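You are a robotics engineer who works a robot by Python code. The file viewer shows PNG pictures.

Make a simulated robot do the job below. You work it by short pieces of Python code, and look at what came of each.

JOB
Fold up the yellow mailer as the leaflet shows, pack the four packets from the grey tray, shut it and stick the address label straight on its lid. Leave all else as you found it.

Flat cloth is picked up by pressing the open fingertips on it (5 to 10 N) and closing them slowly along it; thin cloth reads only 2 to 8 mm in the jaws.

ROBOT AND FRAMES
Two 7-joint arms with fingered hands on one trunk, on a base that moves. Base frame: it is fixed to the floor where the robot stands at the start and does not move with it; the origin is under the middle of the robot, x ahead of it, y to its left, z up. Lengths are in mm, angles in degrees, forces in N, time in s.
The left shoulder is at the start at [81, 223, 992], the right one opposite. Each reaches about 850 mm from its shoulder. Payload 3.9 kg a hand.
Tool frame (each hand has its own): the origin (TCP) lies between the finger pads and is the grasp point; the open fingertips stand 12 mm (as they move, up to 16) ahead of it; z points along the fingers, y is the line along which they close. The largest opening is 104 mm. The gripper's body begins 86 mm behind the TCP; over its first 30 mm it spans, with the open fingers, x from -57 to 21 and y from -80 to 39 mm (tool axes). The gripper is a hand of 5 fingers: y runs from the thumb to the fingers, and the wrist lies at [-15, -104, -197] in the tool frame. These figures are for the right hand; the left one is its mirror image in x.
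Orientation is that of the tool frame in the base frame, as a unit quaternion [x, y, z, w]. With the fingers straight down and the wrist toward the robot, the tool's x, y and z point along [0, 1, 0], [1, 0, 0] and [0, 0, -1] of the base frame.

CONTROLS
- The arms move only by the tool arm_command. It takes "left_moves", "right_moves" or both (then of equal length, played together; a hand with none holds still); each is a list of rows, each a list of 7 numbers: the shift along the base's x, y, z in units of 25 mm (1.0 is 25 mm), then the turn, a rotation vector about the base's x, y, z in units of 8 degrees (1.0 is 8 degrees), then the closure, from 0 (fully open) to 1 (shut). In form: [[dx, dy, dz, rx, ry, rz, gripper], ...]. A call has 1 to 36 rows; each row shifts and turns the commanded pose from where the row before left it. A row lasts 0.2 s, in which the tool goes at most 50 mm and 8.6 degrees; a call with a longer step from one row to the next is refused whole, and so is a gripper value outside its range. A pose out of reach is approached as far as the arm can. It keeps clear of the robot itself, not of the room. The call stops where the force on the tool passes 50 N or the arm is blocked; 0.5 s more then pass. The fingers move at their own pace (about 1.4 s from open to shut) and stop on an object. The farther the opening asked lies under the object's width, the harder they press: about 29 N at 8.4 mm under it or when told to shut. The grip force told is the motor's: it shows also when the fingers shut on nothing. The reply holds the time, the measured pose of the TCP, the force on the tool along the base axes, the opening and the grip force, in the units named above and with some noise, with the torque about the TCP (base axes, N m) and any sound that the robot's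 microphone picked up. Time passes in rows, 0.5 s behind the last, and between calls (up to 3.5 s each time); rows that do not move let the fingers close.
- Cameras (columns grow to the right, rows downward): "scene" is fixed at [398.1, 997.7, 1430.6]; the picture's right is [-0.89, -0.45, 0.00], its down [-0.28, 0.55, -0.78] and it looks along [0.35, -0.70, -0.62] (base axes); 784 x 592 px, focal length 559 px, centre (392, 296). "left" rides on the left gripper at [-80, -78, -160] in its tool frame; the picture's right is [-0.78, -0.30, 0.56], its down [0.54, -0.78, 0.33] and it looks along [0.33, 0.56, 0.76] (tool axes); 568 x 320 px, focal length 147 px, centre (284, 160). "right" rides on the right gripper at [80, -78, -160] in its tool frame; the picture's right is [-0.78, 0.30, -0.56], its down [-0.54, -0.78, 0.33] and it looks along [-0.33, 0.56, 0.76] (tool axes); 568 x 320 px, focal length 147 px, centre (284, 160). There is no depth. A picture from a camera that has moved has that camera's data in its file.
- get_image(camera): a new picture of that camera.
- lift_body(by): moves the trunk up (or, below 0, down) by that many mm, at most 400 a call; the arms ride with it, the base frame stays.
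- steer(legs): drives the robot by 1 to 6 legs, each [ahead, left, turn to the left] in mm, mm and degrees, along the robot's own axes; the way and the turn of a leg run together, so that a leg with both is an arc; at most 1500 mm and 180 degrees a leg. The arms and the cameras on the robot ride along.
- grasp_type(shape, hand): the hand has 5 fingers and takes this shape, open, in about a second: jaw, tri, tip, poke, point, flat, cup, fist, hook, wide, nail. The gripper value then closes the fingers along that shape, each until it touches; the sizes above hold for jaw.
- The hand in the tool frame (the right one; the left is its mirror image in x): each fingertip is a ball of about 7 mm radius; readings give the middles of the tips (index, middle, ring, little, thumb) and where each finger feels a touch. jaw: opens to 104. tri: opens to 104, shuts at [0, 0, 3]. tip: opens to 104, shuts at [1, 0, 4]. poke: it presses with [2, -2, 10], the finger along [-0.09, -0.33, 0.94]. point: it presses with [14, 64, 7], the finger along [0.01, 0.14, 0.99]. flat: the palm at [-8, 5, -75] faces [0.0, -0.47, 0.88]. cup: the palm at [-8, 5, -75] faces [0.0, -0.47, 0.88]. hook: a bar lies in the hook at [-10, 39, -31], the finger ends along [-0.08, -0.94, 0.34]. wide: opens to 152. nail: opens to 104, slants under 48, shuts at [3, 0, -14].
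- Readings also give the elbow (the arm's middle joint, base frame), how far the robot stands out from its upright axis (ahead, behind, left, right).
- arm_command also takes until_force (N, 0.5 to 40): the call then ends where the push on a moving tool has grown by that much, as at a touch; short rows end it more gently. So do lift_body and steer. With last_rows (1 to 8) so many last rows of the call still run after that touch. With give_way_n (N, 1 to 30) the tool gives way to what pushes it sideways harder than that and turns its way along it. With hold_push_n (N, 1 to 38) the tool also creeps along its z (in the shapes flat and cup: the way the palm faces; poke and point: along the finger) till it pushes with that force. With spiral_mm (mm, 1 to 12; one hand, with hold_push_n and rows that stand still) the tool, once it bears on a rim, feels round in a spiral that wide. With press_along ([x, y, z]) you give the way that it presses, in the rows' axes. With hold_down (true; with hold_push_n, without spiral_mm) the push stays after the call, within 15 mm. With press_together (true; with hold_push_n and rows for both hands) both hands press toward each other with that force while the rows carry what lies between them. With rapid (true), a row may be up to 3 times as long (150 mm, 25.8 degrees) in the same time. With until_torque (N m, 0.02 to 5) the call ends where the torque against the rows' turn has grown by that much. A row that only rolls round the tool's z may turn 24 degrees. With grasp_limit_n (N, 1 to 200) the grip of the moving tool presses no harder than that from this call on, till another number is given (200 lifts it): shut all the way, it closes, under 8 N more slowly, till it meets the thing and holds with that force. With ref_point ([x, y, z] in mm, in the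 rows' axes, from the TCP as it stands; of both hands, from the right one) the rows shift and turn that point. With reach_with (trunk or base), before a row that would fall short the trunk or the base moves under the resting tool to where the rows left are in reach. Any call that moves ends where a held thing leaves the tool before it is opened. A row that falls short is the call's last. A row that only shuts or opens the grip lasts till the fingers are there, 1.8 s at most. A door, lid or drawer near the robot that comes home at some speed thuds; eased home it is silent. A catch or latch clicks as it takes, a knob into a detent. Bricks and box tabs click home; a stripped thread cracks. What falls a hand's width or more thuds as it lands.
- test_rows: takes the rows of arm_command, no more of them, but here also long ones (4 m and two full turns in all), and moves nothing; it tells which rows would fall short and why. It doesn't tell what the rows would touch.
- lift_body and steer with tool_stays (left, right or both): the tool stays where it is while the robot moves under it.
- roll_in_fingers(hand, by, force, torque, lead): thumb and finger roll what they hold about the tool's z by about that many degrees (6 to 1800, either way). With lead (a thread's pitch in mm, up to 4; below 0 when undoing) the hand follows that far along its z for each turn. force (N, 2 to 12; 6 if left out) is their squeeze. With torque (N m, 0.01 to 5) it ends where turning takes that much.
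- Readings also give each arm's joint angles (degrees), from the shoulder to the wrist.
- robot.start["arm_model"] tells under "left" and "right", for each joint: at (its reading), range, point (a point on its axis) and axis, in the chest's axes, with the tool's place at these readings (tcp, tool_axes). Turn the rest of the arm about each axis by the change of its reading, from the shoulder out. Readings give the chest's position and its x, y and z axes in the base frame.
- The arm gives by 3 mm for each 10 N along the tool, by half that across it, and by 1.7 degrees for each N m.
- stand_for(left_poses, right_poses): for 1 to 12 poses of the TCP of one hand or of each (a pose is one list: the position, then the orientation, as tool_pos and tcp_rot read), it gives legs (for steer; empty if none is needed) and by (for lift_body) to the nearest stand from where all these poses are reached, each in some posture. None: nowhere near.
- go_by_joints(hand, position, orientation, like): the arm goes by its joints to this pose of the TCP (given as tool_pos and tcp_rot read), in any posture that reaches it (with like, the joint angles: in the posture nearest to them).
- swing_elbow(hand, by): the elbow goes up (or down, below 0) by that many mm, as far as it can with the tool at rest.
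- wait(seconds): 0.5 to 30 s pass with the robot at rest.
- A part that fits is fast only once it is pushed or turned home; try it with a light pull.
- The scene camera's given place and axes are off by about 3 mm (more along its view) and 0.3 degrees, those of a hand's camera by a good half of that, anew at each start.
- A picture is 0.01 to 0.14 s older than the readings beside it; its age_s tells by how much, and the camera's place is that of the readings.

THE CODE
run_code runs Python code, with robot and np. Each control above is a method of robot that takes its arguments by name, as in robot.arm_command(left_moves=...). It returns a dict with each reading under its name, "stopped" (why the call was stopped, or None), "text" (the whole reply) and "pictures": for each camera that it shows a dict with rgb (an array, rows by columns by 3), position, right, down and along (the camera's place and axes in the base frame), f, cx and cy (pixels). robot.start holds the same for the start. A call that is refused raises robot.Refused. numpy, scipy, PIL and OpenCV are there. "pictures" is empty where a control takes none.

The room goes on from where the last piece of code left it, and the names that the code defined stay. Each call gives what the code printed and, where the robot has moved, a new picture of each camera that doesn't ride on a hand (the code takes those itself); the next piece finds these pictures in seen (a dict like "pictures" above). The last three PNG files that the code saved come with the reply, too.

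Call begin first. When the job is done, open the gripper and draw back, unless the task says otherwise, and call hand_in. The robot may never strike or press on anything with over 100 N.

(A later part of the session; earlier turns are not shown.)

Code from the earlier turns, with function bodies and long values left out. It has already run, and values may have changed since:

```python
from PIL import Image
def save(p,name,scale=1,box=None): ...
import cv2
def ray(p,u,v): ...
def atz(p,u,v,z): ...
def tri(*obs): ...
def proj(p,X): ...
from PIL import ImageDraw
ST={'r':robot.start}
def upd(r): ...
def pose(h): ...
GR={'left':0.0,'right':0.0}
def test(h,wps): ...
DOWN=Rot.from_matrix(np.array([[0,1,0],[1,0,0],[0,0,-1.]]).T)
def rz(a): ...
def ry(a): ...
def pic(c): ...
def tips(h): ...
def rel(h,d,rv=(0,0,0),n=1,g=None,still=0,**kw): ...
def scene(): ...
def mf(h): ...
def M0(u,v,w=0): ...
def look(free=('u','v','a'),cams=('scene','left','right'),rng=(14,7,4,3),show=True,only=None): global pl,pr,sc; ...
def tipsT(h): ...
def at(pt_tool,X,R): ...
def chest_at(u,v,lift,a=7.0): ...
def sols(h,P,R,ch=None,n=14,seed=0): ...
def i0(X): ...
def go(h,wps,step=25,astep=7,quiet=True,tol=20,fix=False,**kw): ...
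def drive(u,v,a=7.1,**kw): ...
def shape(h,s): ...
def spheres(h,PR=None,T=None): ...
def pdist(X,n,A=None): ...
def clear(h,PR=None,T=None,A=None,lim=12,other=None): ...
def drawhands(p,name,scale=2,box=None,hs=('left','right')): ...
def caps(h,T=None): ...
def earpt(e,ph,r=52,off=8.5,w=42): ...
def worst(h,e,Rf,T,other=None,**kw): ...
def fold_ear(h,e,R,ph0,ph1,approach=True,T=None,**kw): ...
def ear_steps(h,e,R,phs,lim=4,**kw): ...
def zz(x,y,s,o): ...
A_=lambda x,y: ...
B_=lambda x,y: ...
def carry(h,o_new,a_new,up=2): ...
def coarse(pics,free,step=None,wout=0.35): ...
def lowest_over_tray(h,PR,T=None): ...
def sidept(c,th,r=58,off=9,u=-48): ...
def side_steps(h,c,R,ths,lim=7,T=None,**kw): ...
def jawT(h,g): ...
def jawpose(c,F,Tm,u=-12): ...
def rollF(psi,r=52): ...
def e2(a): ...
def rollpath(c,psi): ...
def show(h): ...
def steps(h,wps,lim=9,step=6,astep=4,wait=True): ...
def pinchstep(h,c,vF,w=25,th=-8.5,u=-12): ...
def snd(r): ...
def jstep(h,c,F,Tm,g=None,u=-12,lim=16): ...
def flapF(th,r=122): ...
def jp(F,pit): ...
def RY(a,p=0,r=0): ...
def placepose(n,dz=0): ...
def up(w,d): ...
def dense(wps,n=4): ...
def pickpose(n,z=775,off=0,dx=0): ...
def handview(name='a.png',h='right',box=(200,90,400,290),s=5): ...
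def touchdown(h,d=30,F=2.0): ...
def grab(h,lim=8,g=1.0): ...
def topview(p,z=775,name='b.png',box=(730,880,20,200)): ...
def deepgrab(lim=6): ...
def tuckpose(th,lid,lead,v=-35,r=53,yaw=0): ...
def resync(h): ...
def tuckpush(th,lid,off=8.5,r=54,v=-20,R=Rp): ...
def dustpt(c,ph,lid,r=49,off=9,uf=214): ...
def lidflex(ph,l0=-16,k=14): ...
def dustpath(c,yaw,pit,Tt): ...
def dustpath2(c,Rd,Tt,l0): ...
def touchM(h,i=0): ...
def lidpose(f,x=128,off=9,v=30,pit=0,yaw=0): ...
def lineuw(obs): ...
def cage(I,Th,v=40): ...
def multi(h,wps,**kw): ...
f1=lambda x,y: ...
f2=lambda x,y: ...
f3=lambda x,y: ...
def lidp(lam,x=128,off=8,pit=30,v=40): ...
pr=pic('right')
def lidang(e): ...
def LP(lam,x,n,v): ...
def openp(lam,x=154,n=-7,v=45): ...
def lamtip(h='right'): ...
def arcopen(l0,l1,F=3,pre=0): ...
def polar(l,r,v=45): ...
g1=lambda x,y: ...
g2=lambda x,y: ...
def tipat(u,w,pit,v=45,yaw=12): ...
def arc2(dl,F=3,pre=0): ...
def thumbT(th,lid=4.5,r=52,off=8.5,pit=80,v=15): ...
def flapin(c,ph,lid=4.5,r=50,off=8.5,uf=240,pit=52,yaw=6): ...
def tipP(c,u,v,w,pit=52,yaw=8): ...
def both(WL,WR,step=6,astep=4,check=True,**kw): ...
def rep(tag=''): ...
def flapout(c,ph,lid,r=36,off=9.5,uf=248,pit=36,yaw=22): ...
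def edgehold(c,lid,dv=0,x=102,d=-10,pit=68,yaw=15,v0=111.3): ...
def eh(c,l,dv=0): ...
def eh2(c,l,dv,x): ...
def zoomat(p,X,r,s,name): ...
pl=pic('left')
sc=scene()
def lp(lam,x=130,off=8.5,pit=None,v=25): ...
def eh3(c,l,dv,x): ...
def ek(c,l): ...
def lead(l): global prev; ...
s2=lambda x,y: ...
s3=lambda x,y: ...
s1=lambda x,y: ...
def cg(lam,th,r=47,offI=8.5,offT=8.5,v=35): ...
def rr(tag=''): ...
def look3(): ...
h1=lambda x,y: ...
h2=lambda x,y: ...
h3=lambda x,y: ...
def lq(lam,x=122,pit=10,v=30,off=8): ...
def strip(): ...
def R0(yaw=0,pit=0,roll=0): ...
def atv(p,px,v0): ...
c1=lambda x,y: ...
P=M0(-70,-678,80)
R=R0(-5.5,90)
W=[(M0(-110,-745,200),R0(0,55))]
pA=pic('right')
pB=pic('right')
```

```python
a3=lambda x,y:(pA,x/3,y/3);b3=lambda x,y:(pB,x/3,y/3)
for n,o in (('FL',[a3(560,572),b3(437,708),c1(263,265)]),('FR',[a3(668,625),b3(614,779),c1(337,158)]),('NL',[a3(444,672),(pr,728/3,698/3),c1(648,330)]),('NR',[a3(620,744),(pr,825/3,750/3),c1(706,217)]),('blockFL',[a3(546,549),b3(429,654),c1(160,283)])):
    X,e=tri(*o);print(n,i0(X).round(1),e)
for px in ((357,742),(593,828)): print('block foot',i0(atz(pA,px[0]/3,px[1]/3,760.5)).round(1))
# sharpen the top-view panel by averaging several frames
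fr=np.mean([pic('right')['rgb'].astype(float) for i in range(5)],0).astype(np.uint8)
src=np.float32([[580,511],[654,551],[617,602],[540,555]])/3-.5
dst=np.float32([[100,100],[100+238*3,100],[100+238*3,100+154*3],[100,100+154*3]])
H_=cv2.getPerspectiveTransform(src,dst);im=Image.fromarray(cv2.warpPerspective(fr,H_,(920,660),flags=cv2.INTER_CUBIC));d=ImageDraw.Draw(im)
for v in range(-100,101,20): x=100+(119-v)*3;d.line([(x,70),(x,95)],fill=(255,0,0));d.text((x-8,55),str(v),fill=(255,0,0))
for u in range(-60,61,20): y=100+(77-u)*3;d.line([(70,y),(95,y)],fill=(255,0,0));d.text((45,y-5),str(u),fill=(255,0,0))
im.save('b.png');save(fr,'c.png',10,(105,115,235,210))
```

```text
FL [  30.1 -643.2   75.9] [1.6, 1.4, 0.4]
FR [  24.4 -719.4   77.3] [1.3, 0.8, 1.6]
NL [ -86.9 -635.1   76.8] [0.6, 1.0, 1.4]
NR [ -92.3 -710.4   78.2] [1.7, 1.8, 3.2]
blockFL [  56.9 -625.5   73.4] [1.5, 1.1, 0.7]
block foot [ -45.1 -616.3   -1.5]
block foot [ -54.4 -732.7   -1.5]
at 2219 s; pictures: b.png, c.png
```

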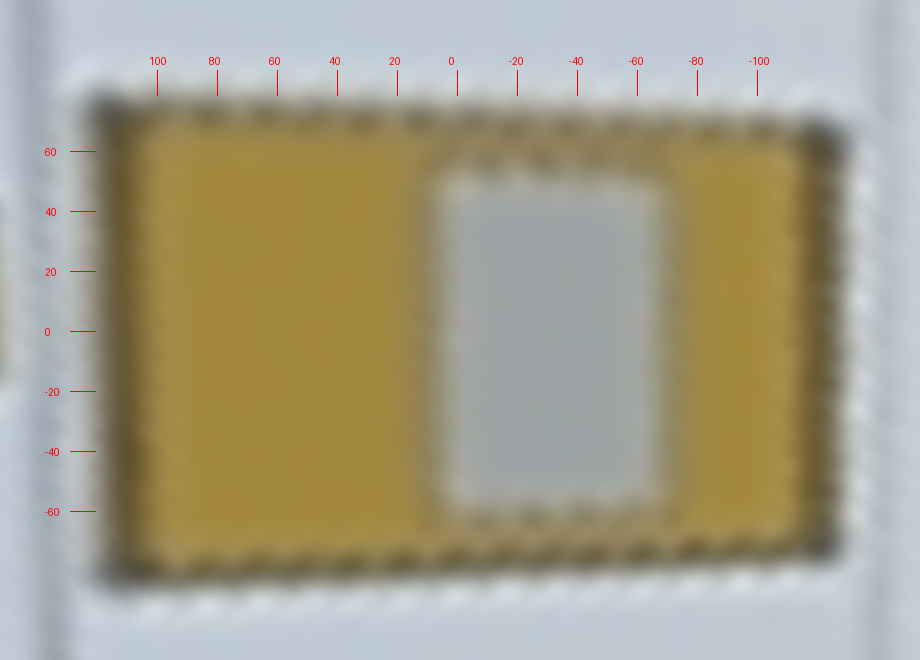

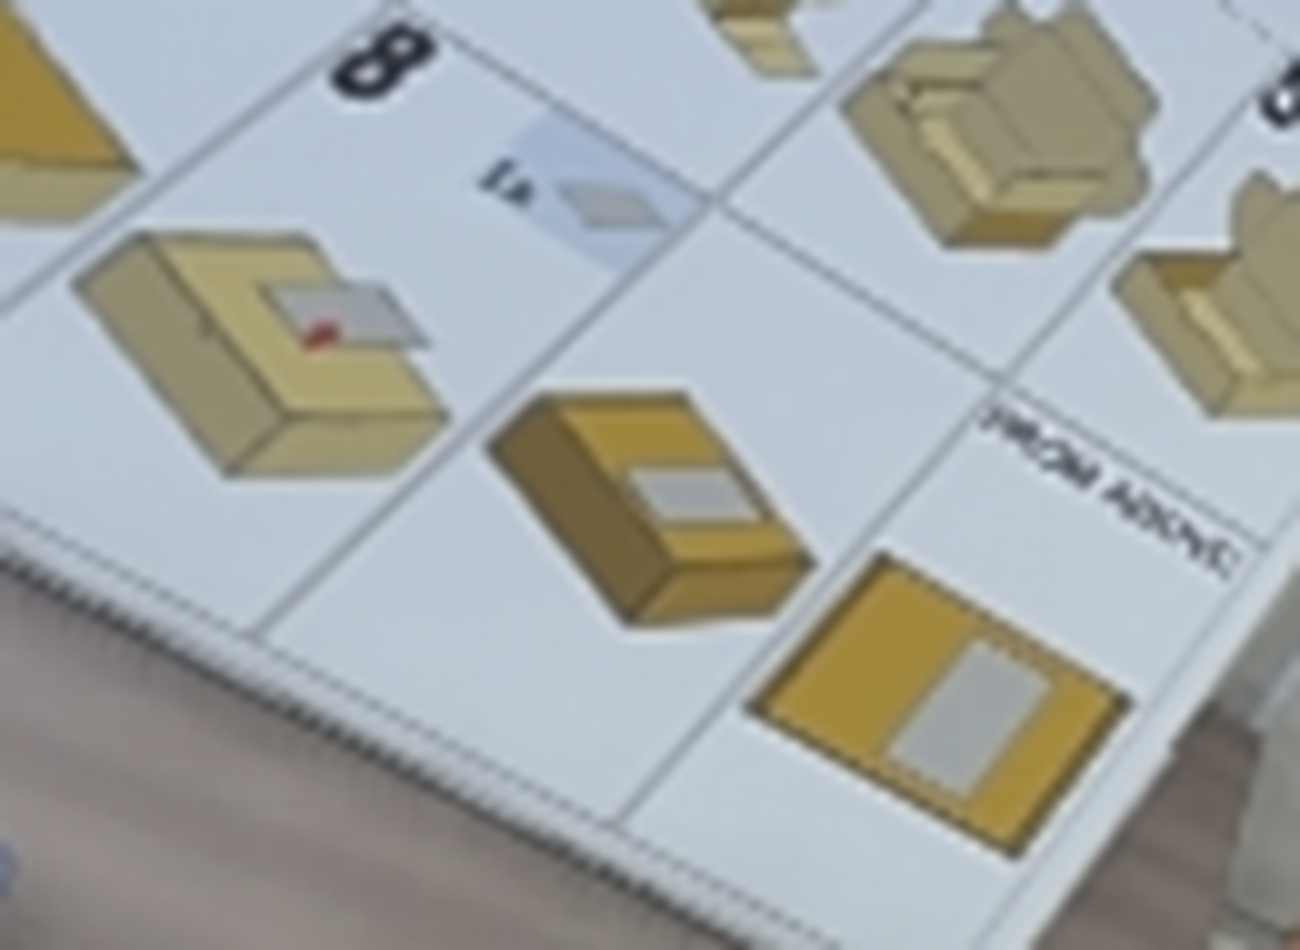

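```python
H_=cv2.getPerspectiveTransform(np.float32([[882,551],[1132,702],[1016,858],[747,707]]),np.float32([[76,119],[76,-119],[-76,-119],[-76,119]]))
L_=cv2.perspectiveTransform(np.float32([[[980,634],[1056,683],[963,806],[882,757]]]),H_)[0];print(L_.round(1),L_.mean(0))
```

```text
[[ 59.7  16.1]
 [ 57.3 -58. ]
 [-61.5 -59.3]
 [-59.5  15.2]] [ -1.  -21.5]
at 2219 s; pictures: none, as the robot has not moved
```

```python
LB={'c':M0(-31.2,-677,76.8),'a':7.1-4.3}
def LBp(x,y=0,z=0): return LB['c']+rz(LB['a']).apply([x,y,z])
go('right',[(M0(-150,-720,190),R0(-2,65))],step=20)
shape('right','tri');rel('right',(0,0,0),g=1.0,still=6,grasp_limit_n=8)
Ts=np.mean([np.array(upd(robot.wait(seconds=0.5))['right_fingertips']) for i in range(6)],0);print(Ts.round(1),ST['r']['right_gripper_width'])
rel('right',(0,0,0),g=0.72,still=4);print(tipsT('right'))
Rl=rz(LB['a'])*ry(-90)*DOWN
PT=np.array([(Ts[0,0]+Ts[1,0]+2*Ts[4,0])/4,(Ts[0,1]+Ts[1,1]+2*Ts[4,1])/4,Ts[4,2]]);print(PT)
W=[at(PT,LBp(-120,0,40),Rl),at(PT,LBp(-85,0,1),Rl)]
print(test('right',W+[at(PT,LBp(-45,0,1),Rl)])[:300])
go('right',W,step=12,fix=True);upd(robot.wait(seconds=1));print(ST['r']['right_joint angles'],i0(np.array(ST['r']['right_elbow'])))
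pC=pic('right');sc=scene()
def drawpts(p,name,scale,box,pts,poly=None):
    im=Image.fromarray(p['rgb']).crop(box);im=im.resize((int(im.width*scale),int(im.height*scale)),Image.BICUBIC);d=ImageDraw.Draw(im,'RGBA')
    for X in pts:
        a,b=(proj(p,X)-box[:2])*scale;d.ellipse([a-3,b-3,a+3,b+3],outline=(0,0,255,255))
    for pl_ in (poly or []):
        uv=(proj(p,np.array(pl_))-box[:2])*scale;d.line([tuple(x) for x in uv]+[tuple(uv[0])],fill=(255,0,0,170))
    im.save(name)
lab=[LBp(x,y) for x,y in ((59,38),(59,-38),(-59,-38),(-59,38))]
drawpts(pC,'a_pr.png',6,(200,80,380,230),tips('right')[[0,1,4]],[lab]);drawpts(sc,'a_sc.png',7,(440,120,620,240),tips('right')[[0,1,4]],[lab])
```

```text
[[  9.1   2.1   4. ]
 [ -8.7   1.9   3. ]
 [-25.   -3.6 -65.7]
 [-36.6  -5.8 -71.3]
 [ -0.8  -5.4   2. ]] 0.0
[[  8.2  22.    3.9]
 [ -9.1  21.7   4. ]
 [-25.1  -6.  -55.9]
 [-36.4  -8.  -61.9]
 [  0.4 -22.    3.6]]
[-0.3 -1.7  2. ]
every row is in reach
right fingertips at the last pose, as now bent (base frame): [[693.0, -220.0, 861.0], [694.0, -238.0, 861.0], [635.0, -256.0, 832.0], [630.0, -268.0, 831.0], [693.0, -229.0, 817.0]]
[2.6, 4.5, 13.1, 69.5, -5.3, 56.3, 11.8] [-586.9 -599.3   89.9]
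at 2241 s; pictures: scene, a_pr.png, a_sc.png
```

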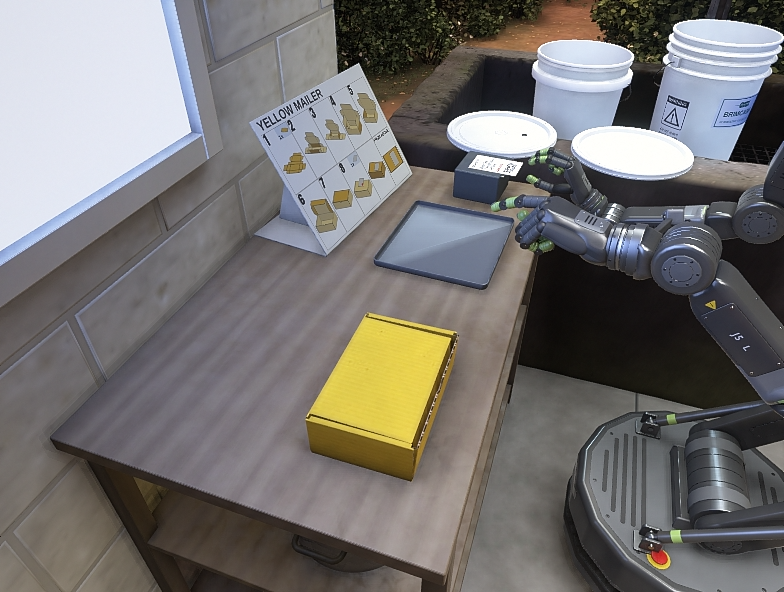

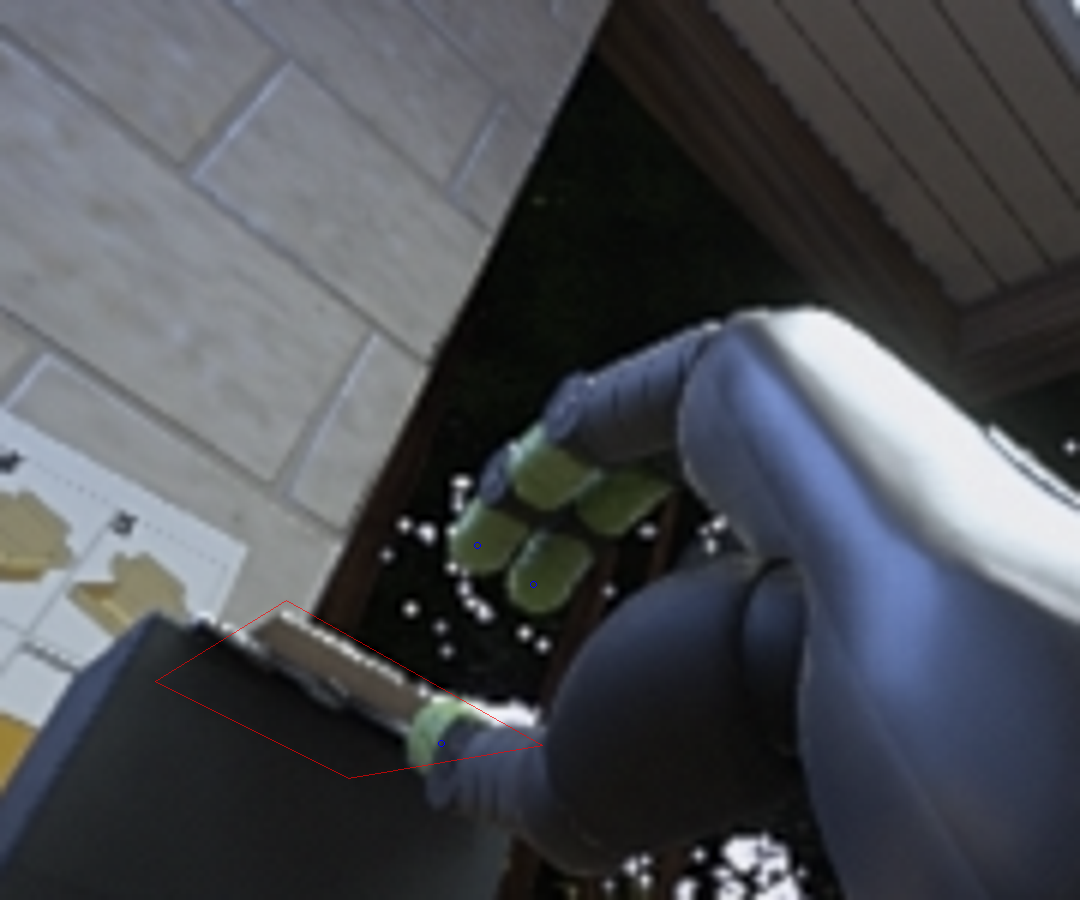

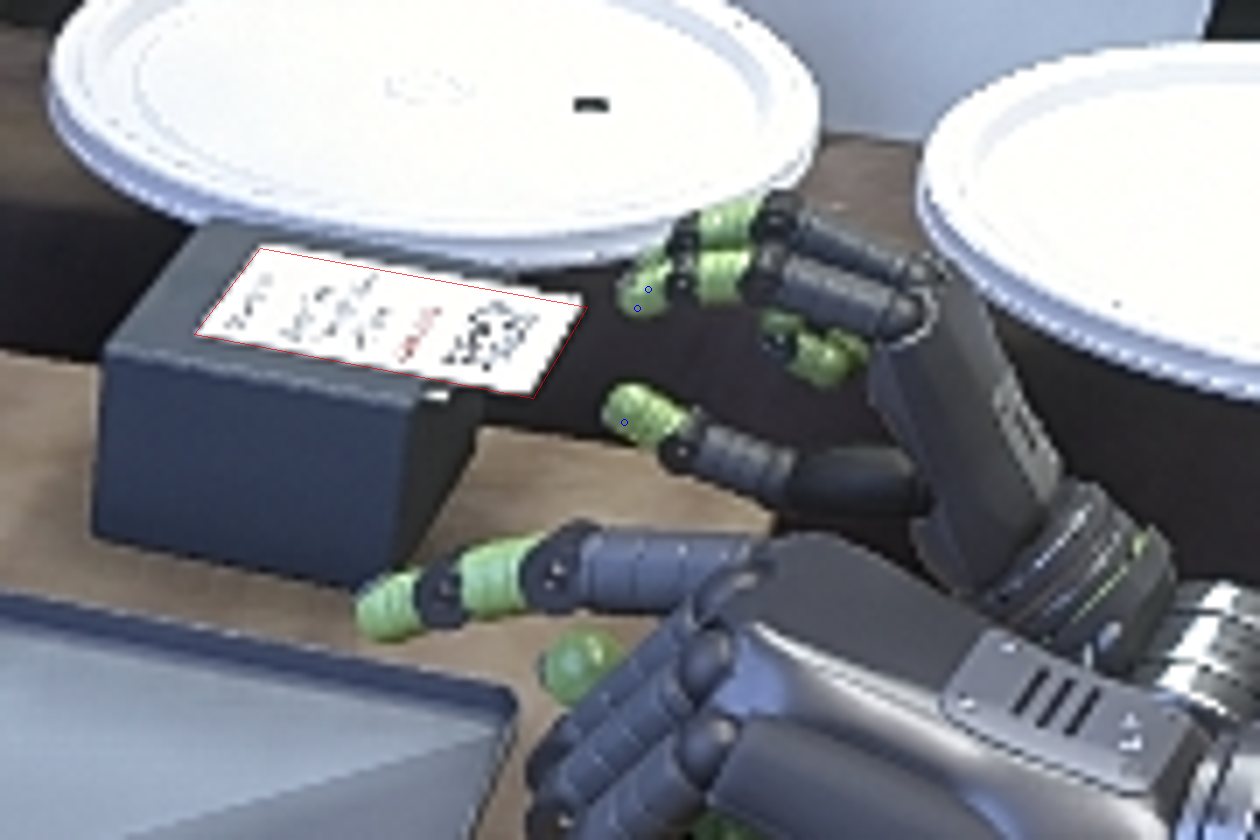

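```python
PT=np.array([-0.3,-0.7,3.0])
go('right',[at(PT,LBp(-45,0,-1),Rl)],step=5,fix=True);upd(robot.wait(seconds=1));F0=mf('right');print(i0(tips('right')[[0,1,4]]).round(1))
rows=[[0,0,0,0,0,0,float(g)] for g in np.linspace(0.74,1,12)]+[[0,0,0,0,0,0,1.]]*6
r=upd(robot.arm_command(right_moves=rows,grasp_limit_n=8));GR['right']=1.0
print(r['stopped'],r['right_gripper_width'],r['right_gripper_force'],r.get('right_touch'),mf('right')-F0,tipsT('right')[[0,1,4]],snd(r))
pC=pic('right');sc=scene()
drawpts(pC,'a_pr.png',6,(200,80,380,230),[],[lab]);drawpts(sc,'a_sc.png',7,(440,120,620,240),[],[lab])
```

```text
[[ -74.1 -665.6   99.3]
 [ -75.4 -682.9   99. ]
 [ -75.1 -673.8   54.6]]
None 0.0 8.1 [[8.4, 2.5, 4.2], [-8.6, 0.0, 3.7], None, None, [0.2, 0.1, 4.2]] [-0.3 -0.3  0.1] [[ 8.3  6.7  3.7]
 [-8.   5.   4.2]
 [ 0.4 -5.   3. ]] []
at 2250 s; pictures: scene, a_pr.png, a_sc.png
```

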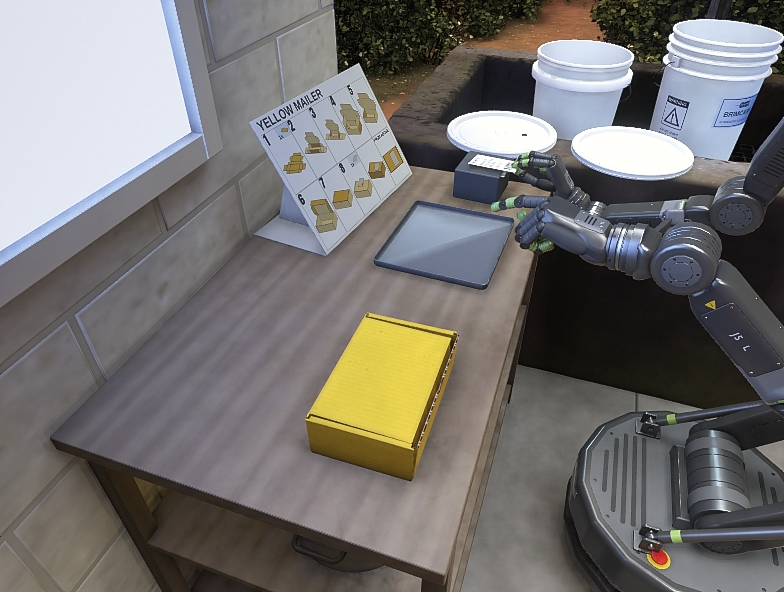

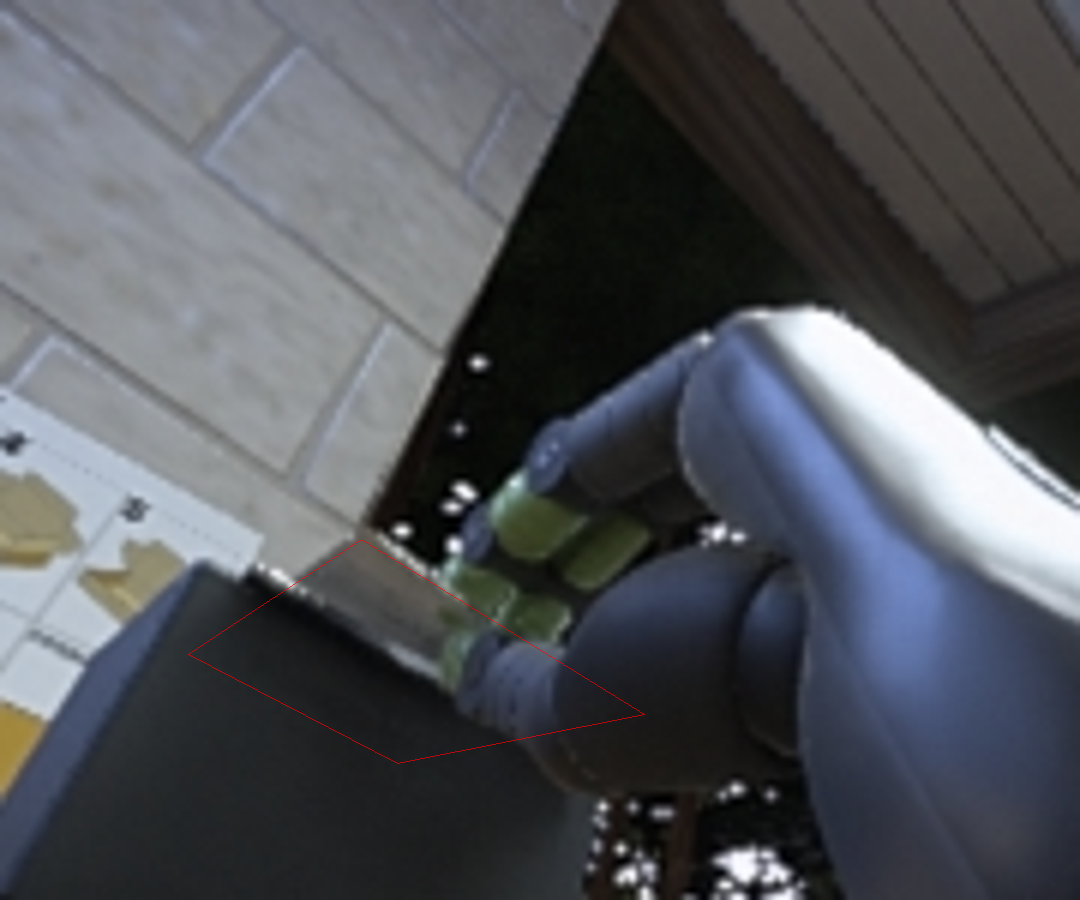

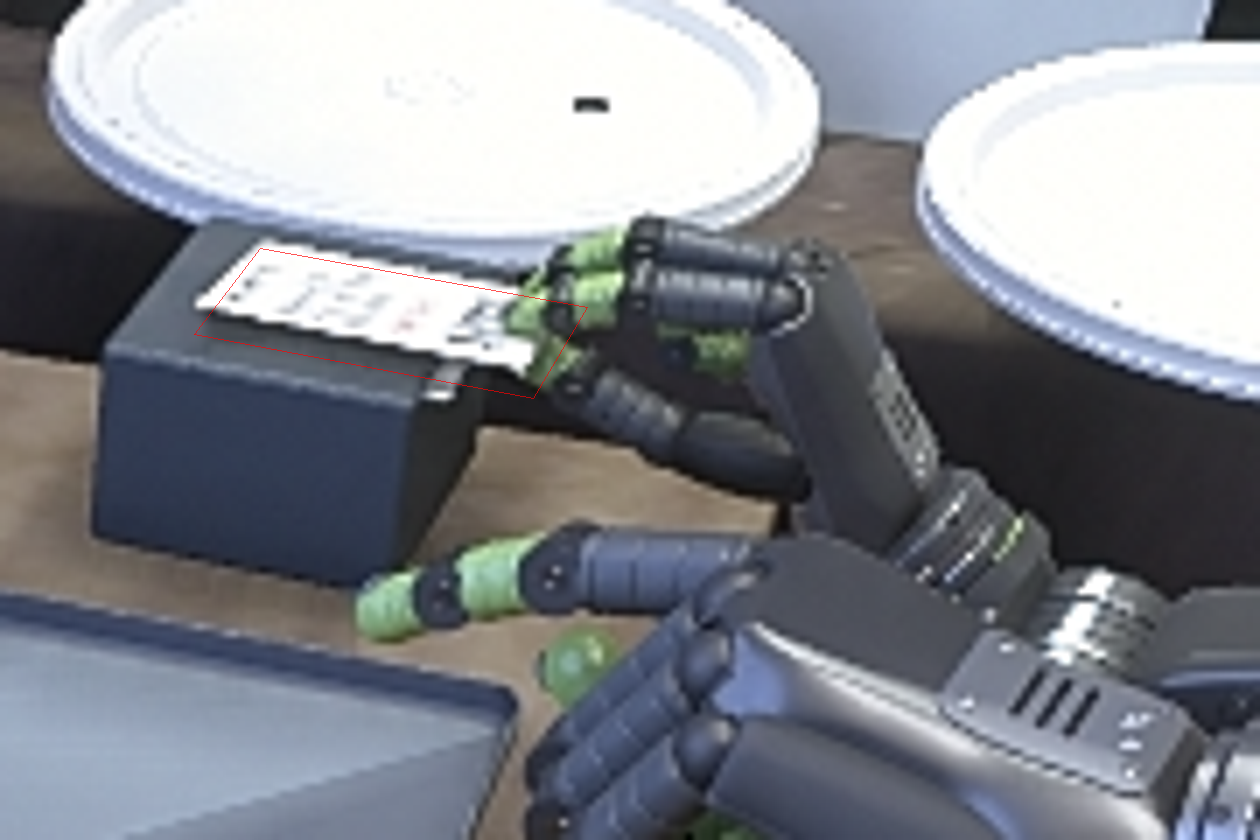

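```python
r=rel('right',(0,0,12),n=6,still=2);print(r['stopped'],mf('right')-F0,r.get('right_touch'))
r=rel('right',rz(7.1).apply([-10,0,50]),n=10,still=3);print(r['stopped'],mf('right')-F0,r.get('right_touch'),tipsT('right')[[0,1,4]])
# bring the left camera near for a second view
go('left',[(M0(-130,-330,250),R0(-45,40))],step=20)
upd(robot.wait(seconds=1));look(None,show=False)
save(pr,'a_pr.png',6,(200,80,380,230));save(sc,'a_sc.png',7,(440,90,620,210));save(pl,'a_pl.png',3)
```

```text
None [0.2 0.1 0.1] [[9.6, 1.9, 3.4], [-7.5, -0.6, 4.3], None, None, [-1.3, 0.1, 2.5]]
None [-0.5 -0.7 -0.2] [[8.9, 2.0, 3.5], [-8.1, 0.4, 3.8], None, None, [-1.0, -0.3, 3.1]] [[ 8.3  6.7  3.7]
 [-8.   5.   4.2]
 [ 0.4 -5.   3. ]]
at 2258 s; pictures: scene, a_pr.png, a_sc.png, a_pl.png
```

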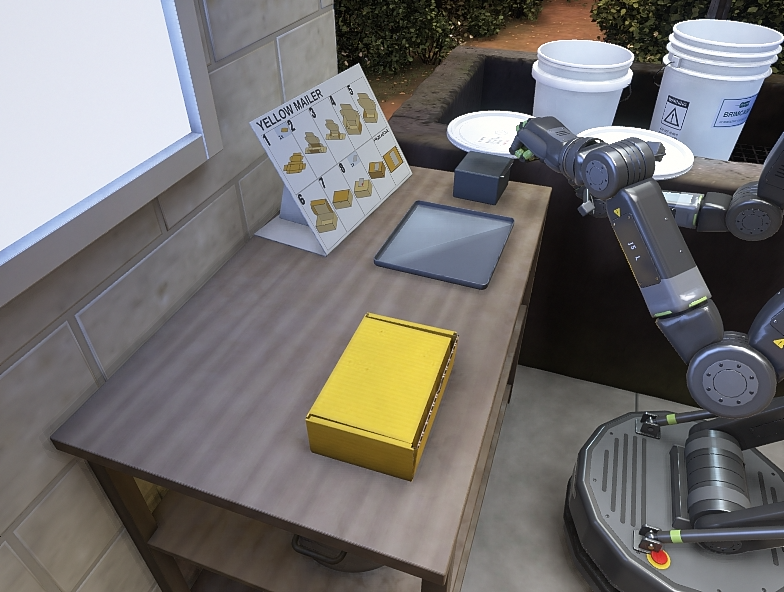

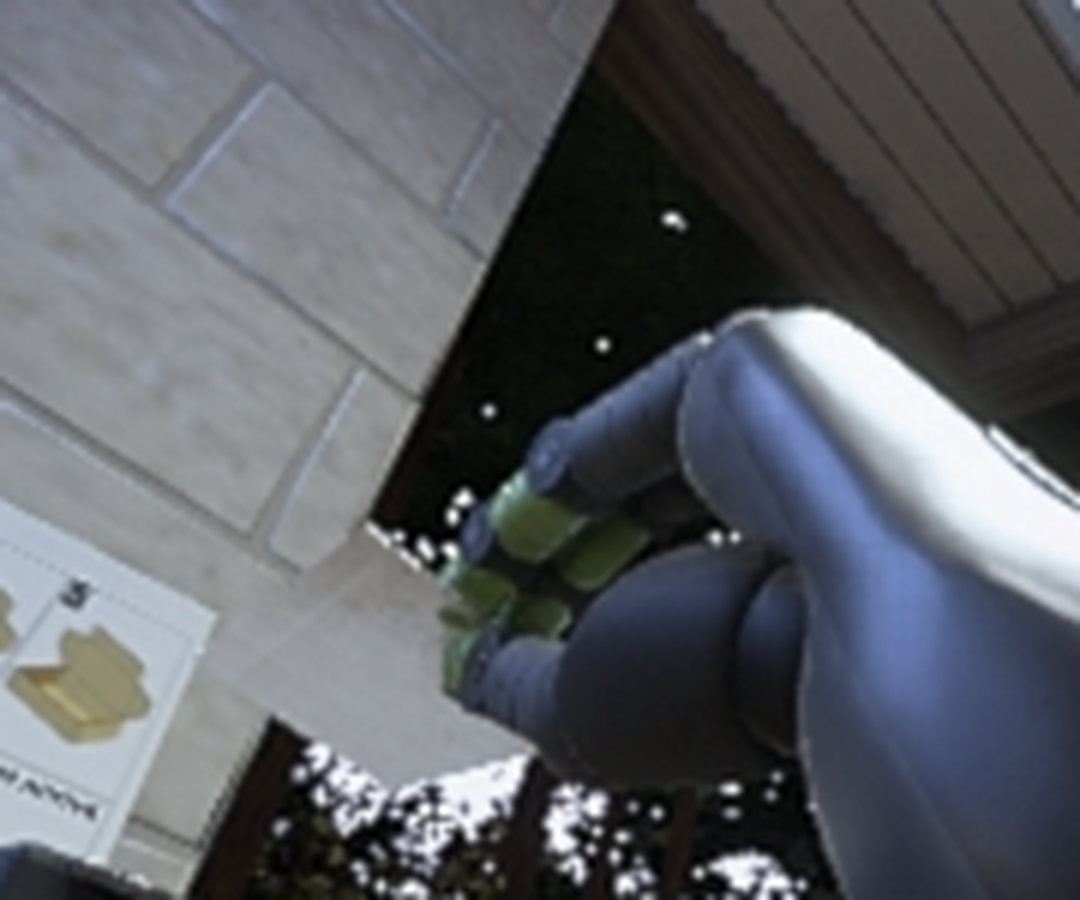

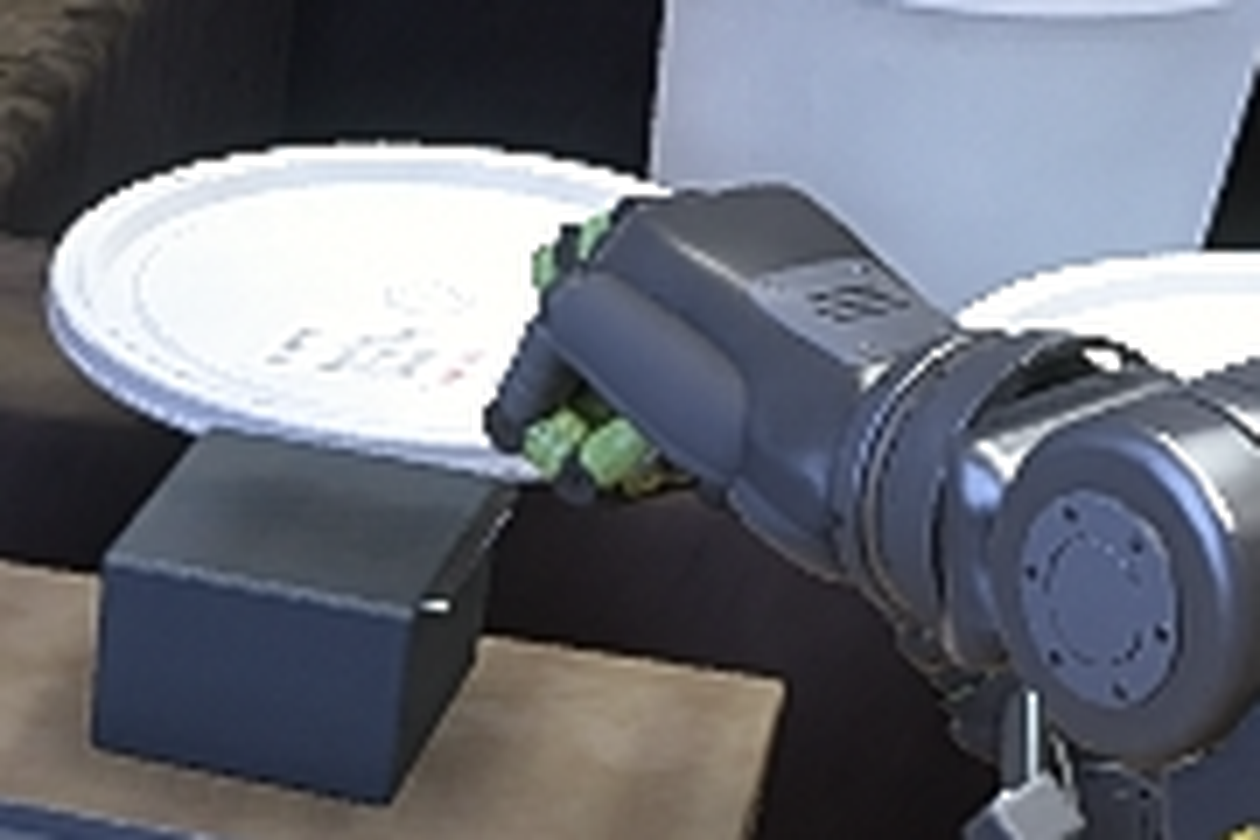

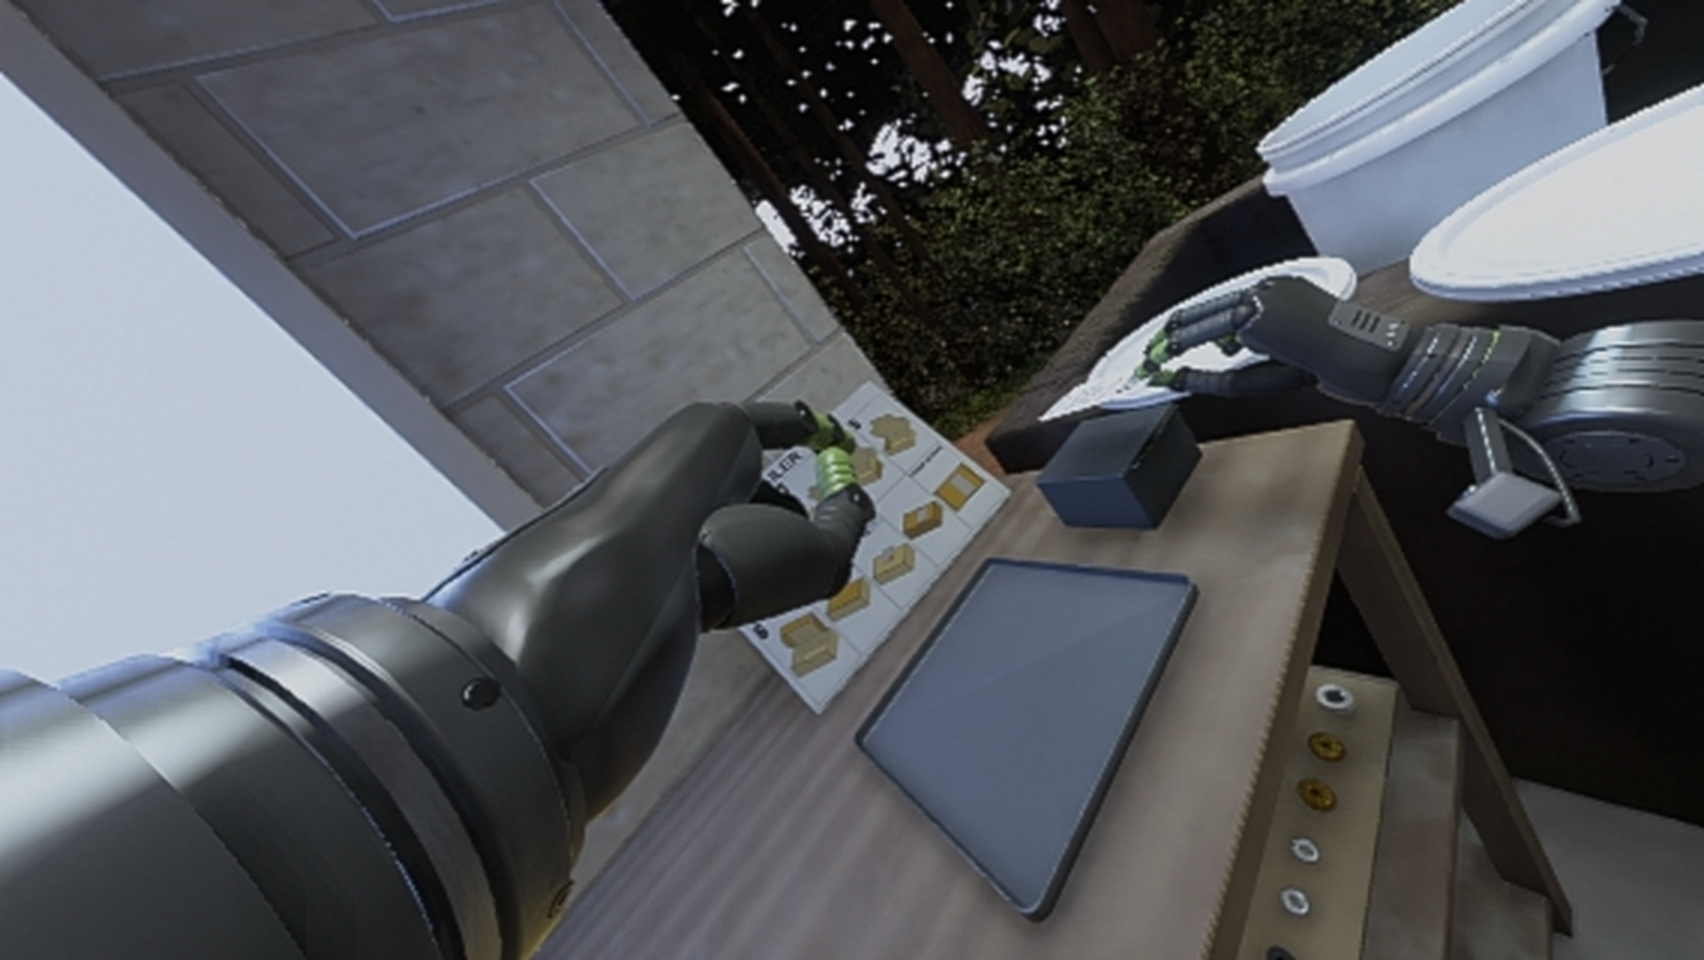

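```python
go('left',[(M0(-150,-90,230),R0(-30,40))],step=20)
P_,R_=pose('right');Rc=R0(0,78)
go('right',[(P_+[0,0,50],R_),(M0(-100,-470,200),Rc)],step=12,astep=3)
print(ST['r'].get('right_touch'),ST['r']['right_joint angles'])
drive(-605,130,7.1)
upd(robot.wait(seconds=1));print(i0(pose('right')[0]),i0(pose('left')[0]),ST['r'].get('right_touch'))
look(None,show=False)
save(pr,'a_pr.png',5,(170,80,400,300));save(sc,'a_sc.png',5,(290,230,520,490));save(pl,'a_pl.png',3)
```

```text
[[9.2, 1.7, 3.0], [-8.1, 0.5, 4.2], None, None, [0.3, 1.4, 2.3]] [4.7, 13.4, -27.5, 105.4, 73.8, 31.6, -69.7]
stand (array([-605.1,  125. ]), 6.4, [-296.0, 96.0]) None
[-79.4  -3.8 200.1] [-124.7  378.8  232.3] [[10.2, 2.1, 2.7], [-8.3, 0.8, 3.8], None, None, [-1.1, -0.2, 2.9]]
at 2272 s; pictures: scene, a_pr.png, a_sc.png, a_pl.png
```

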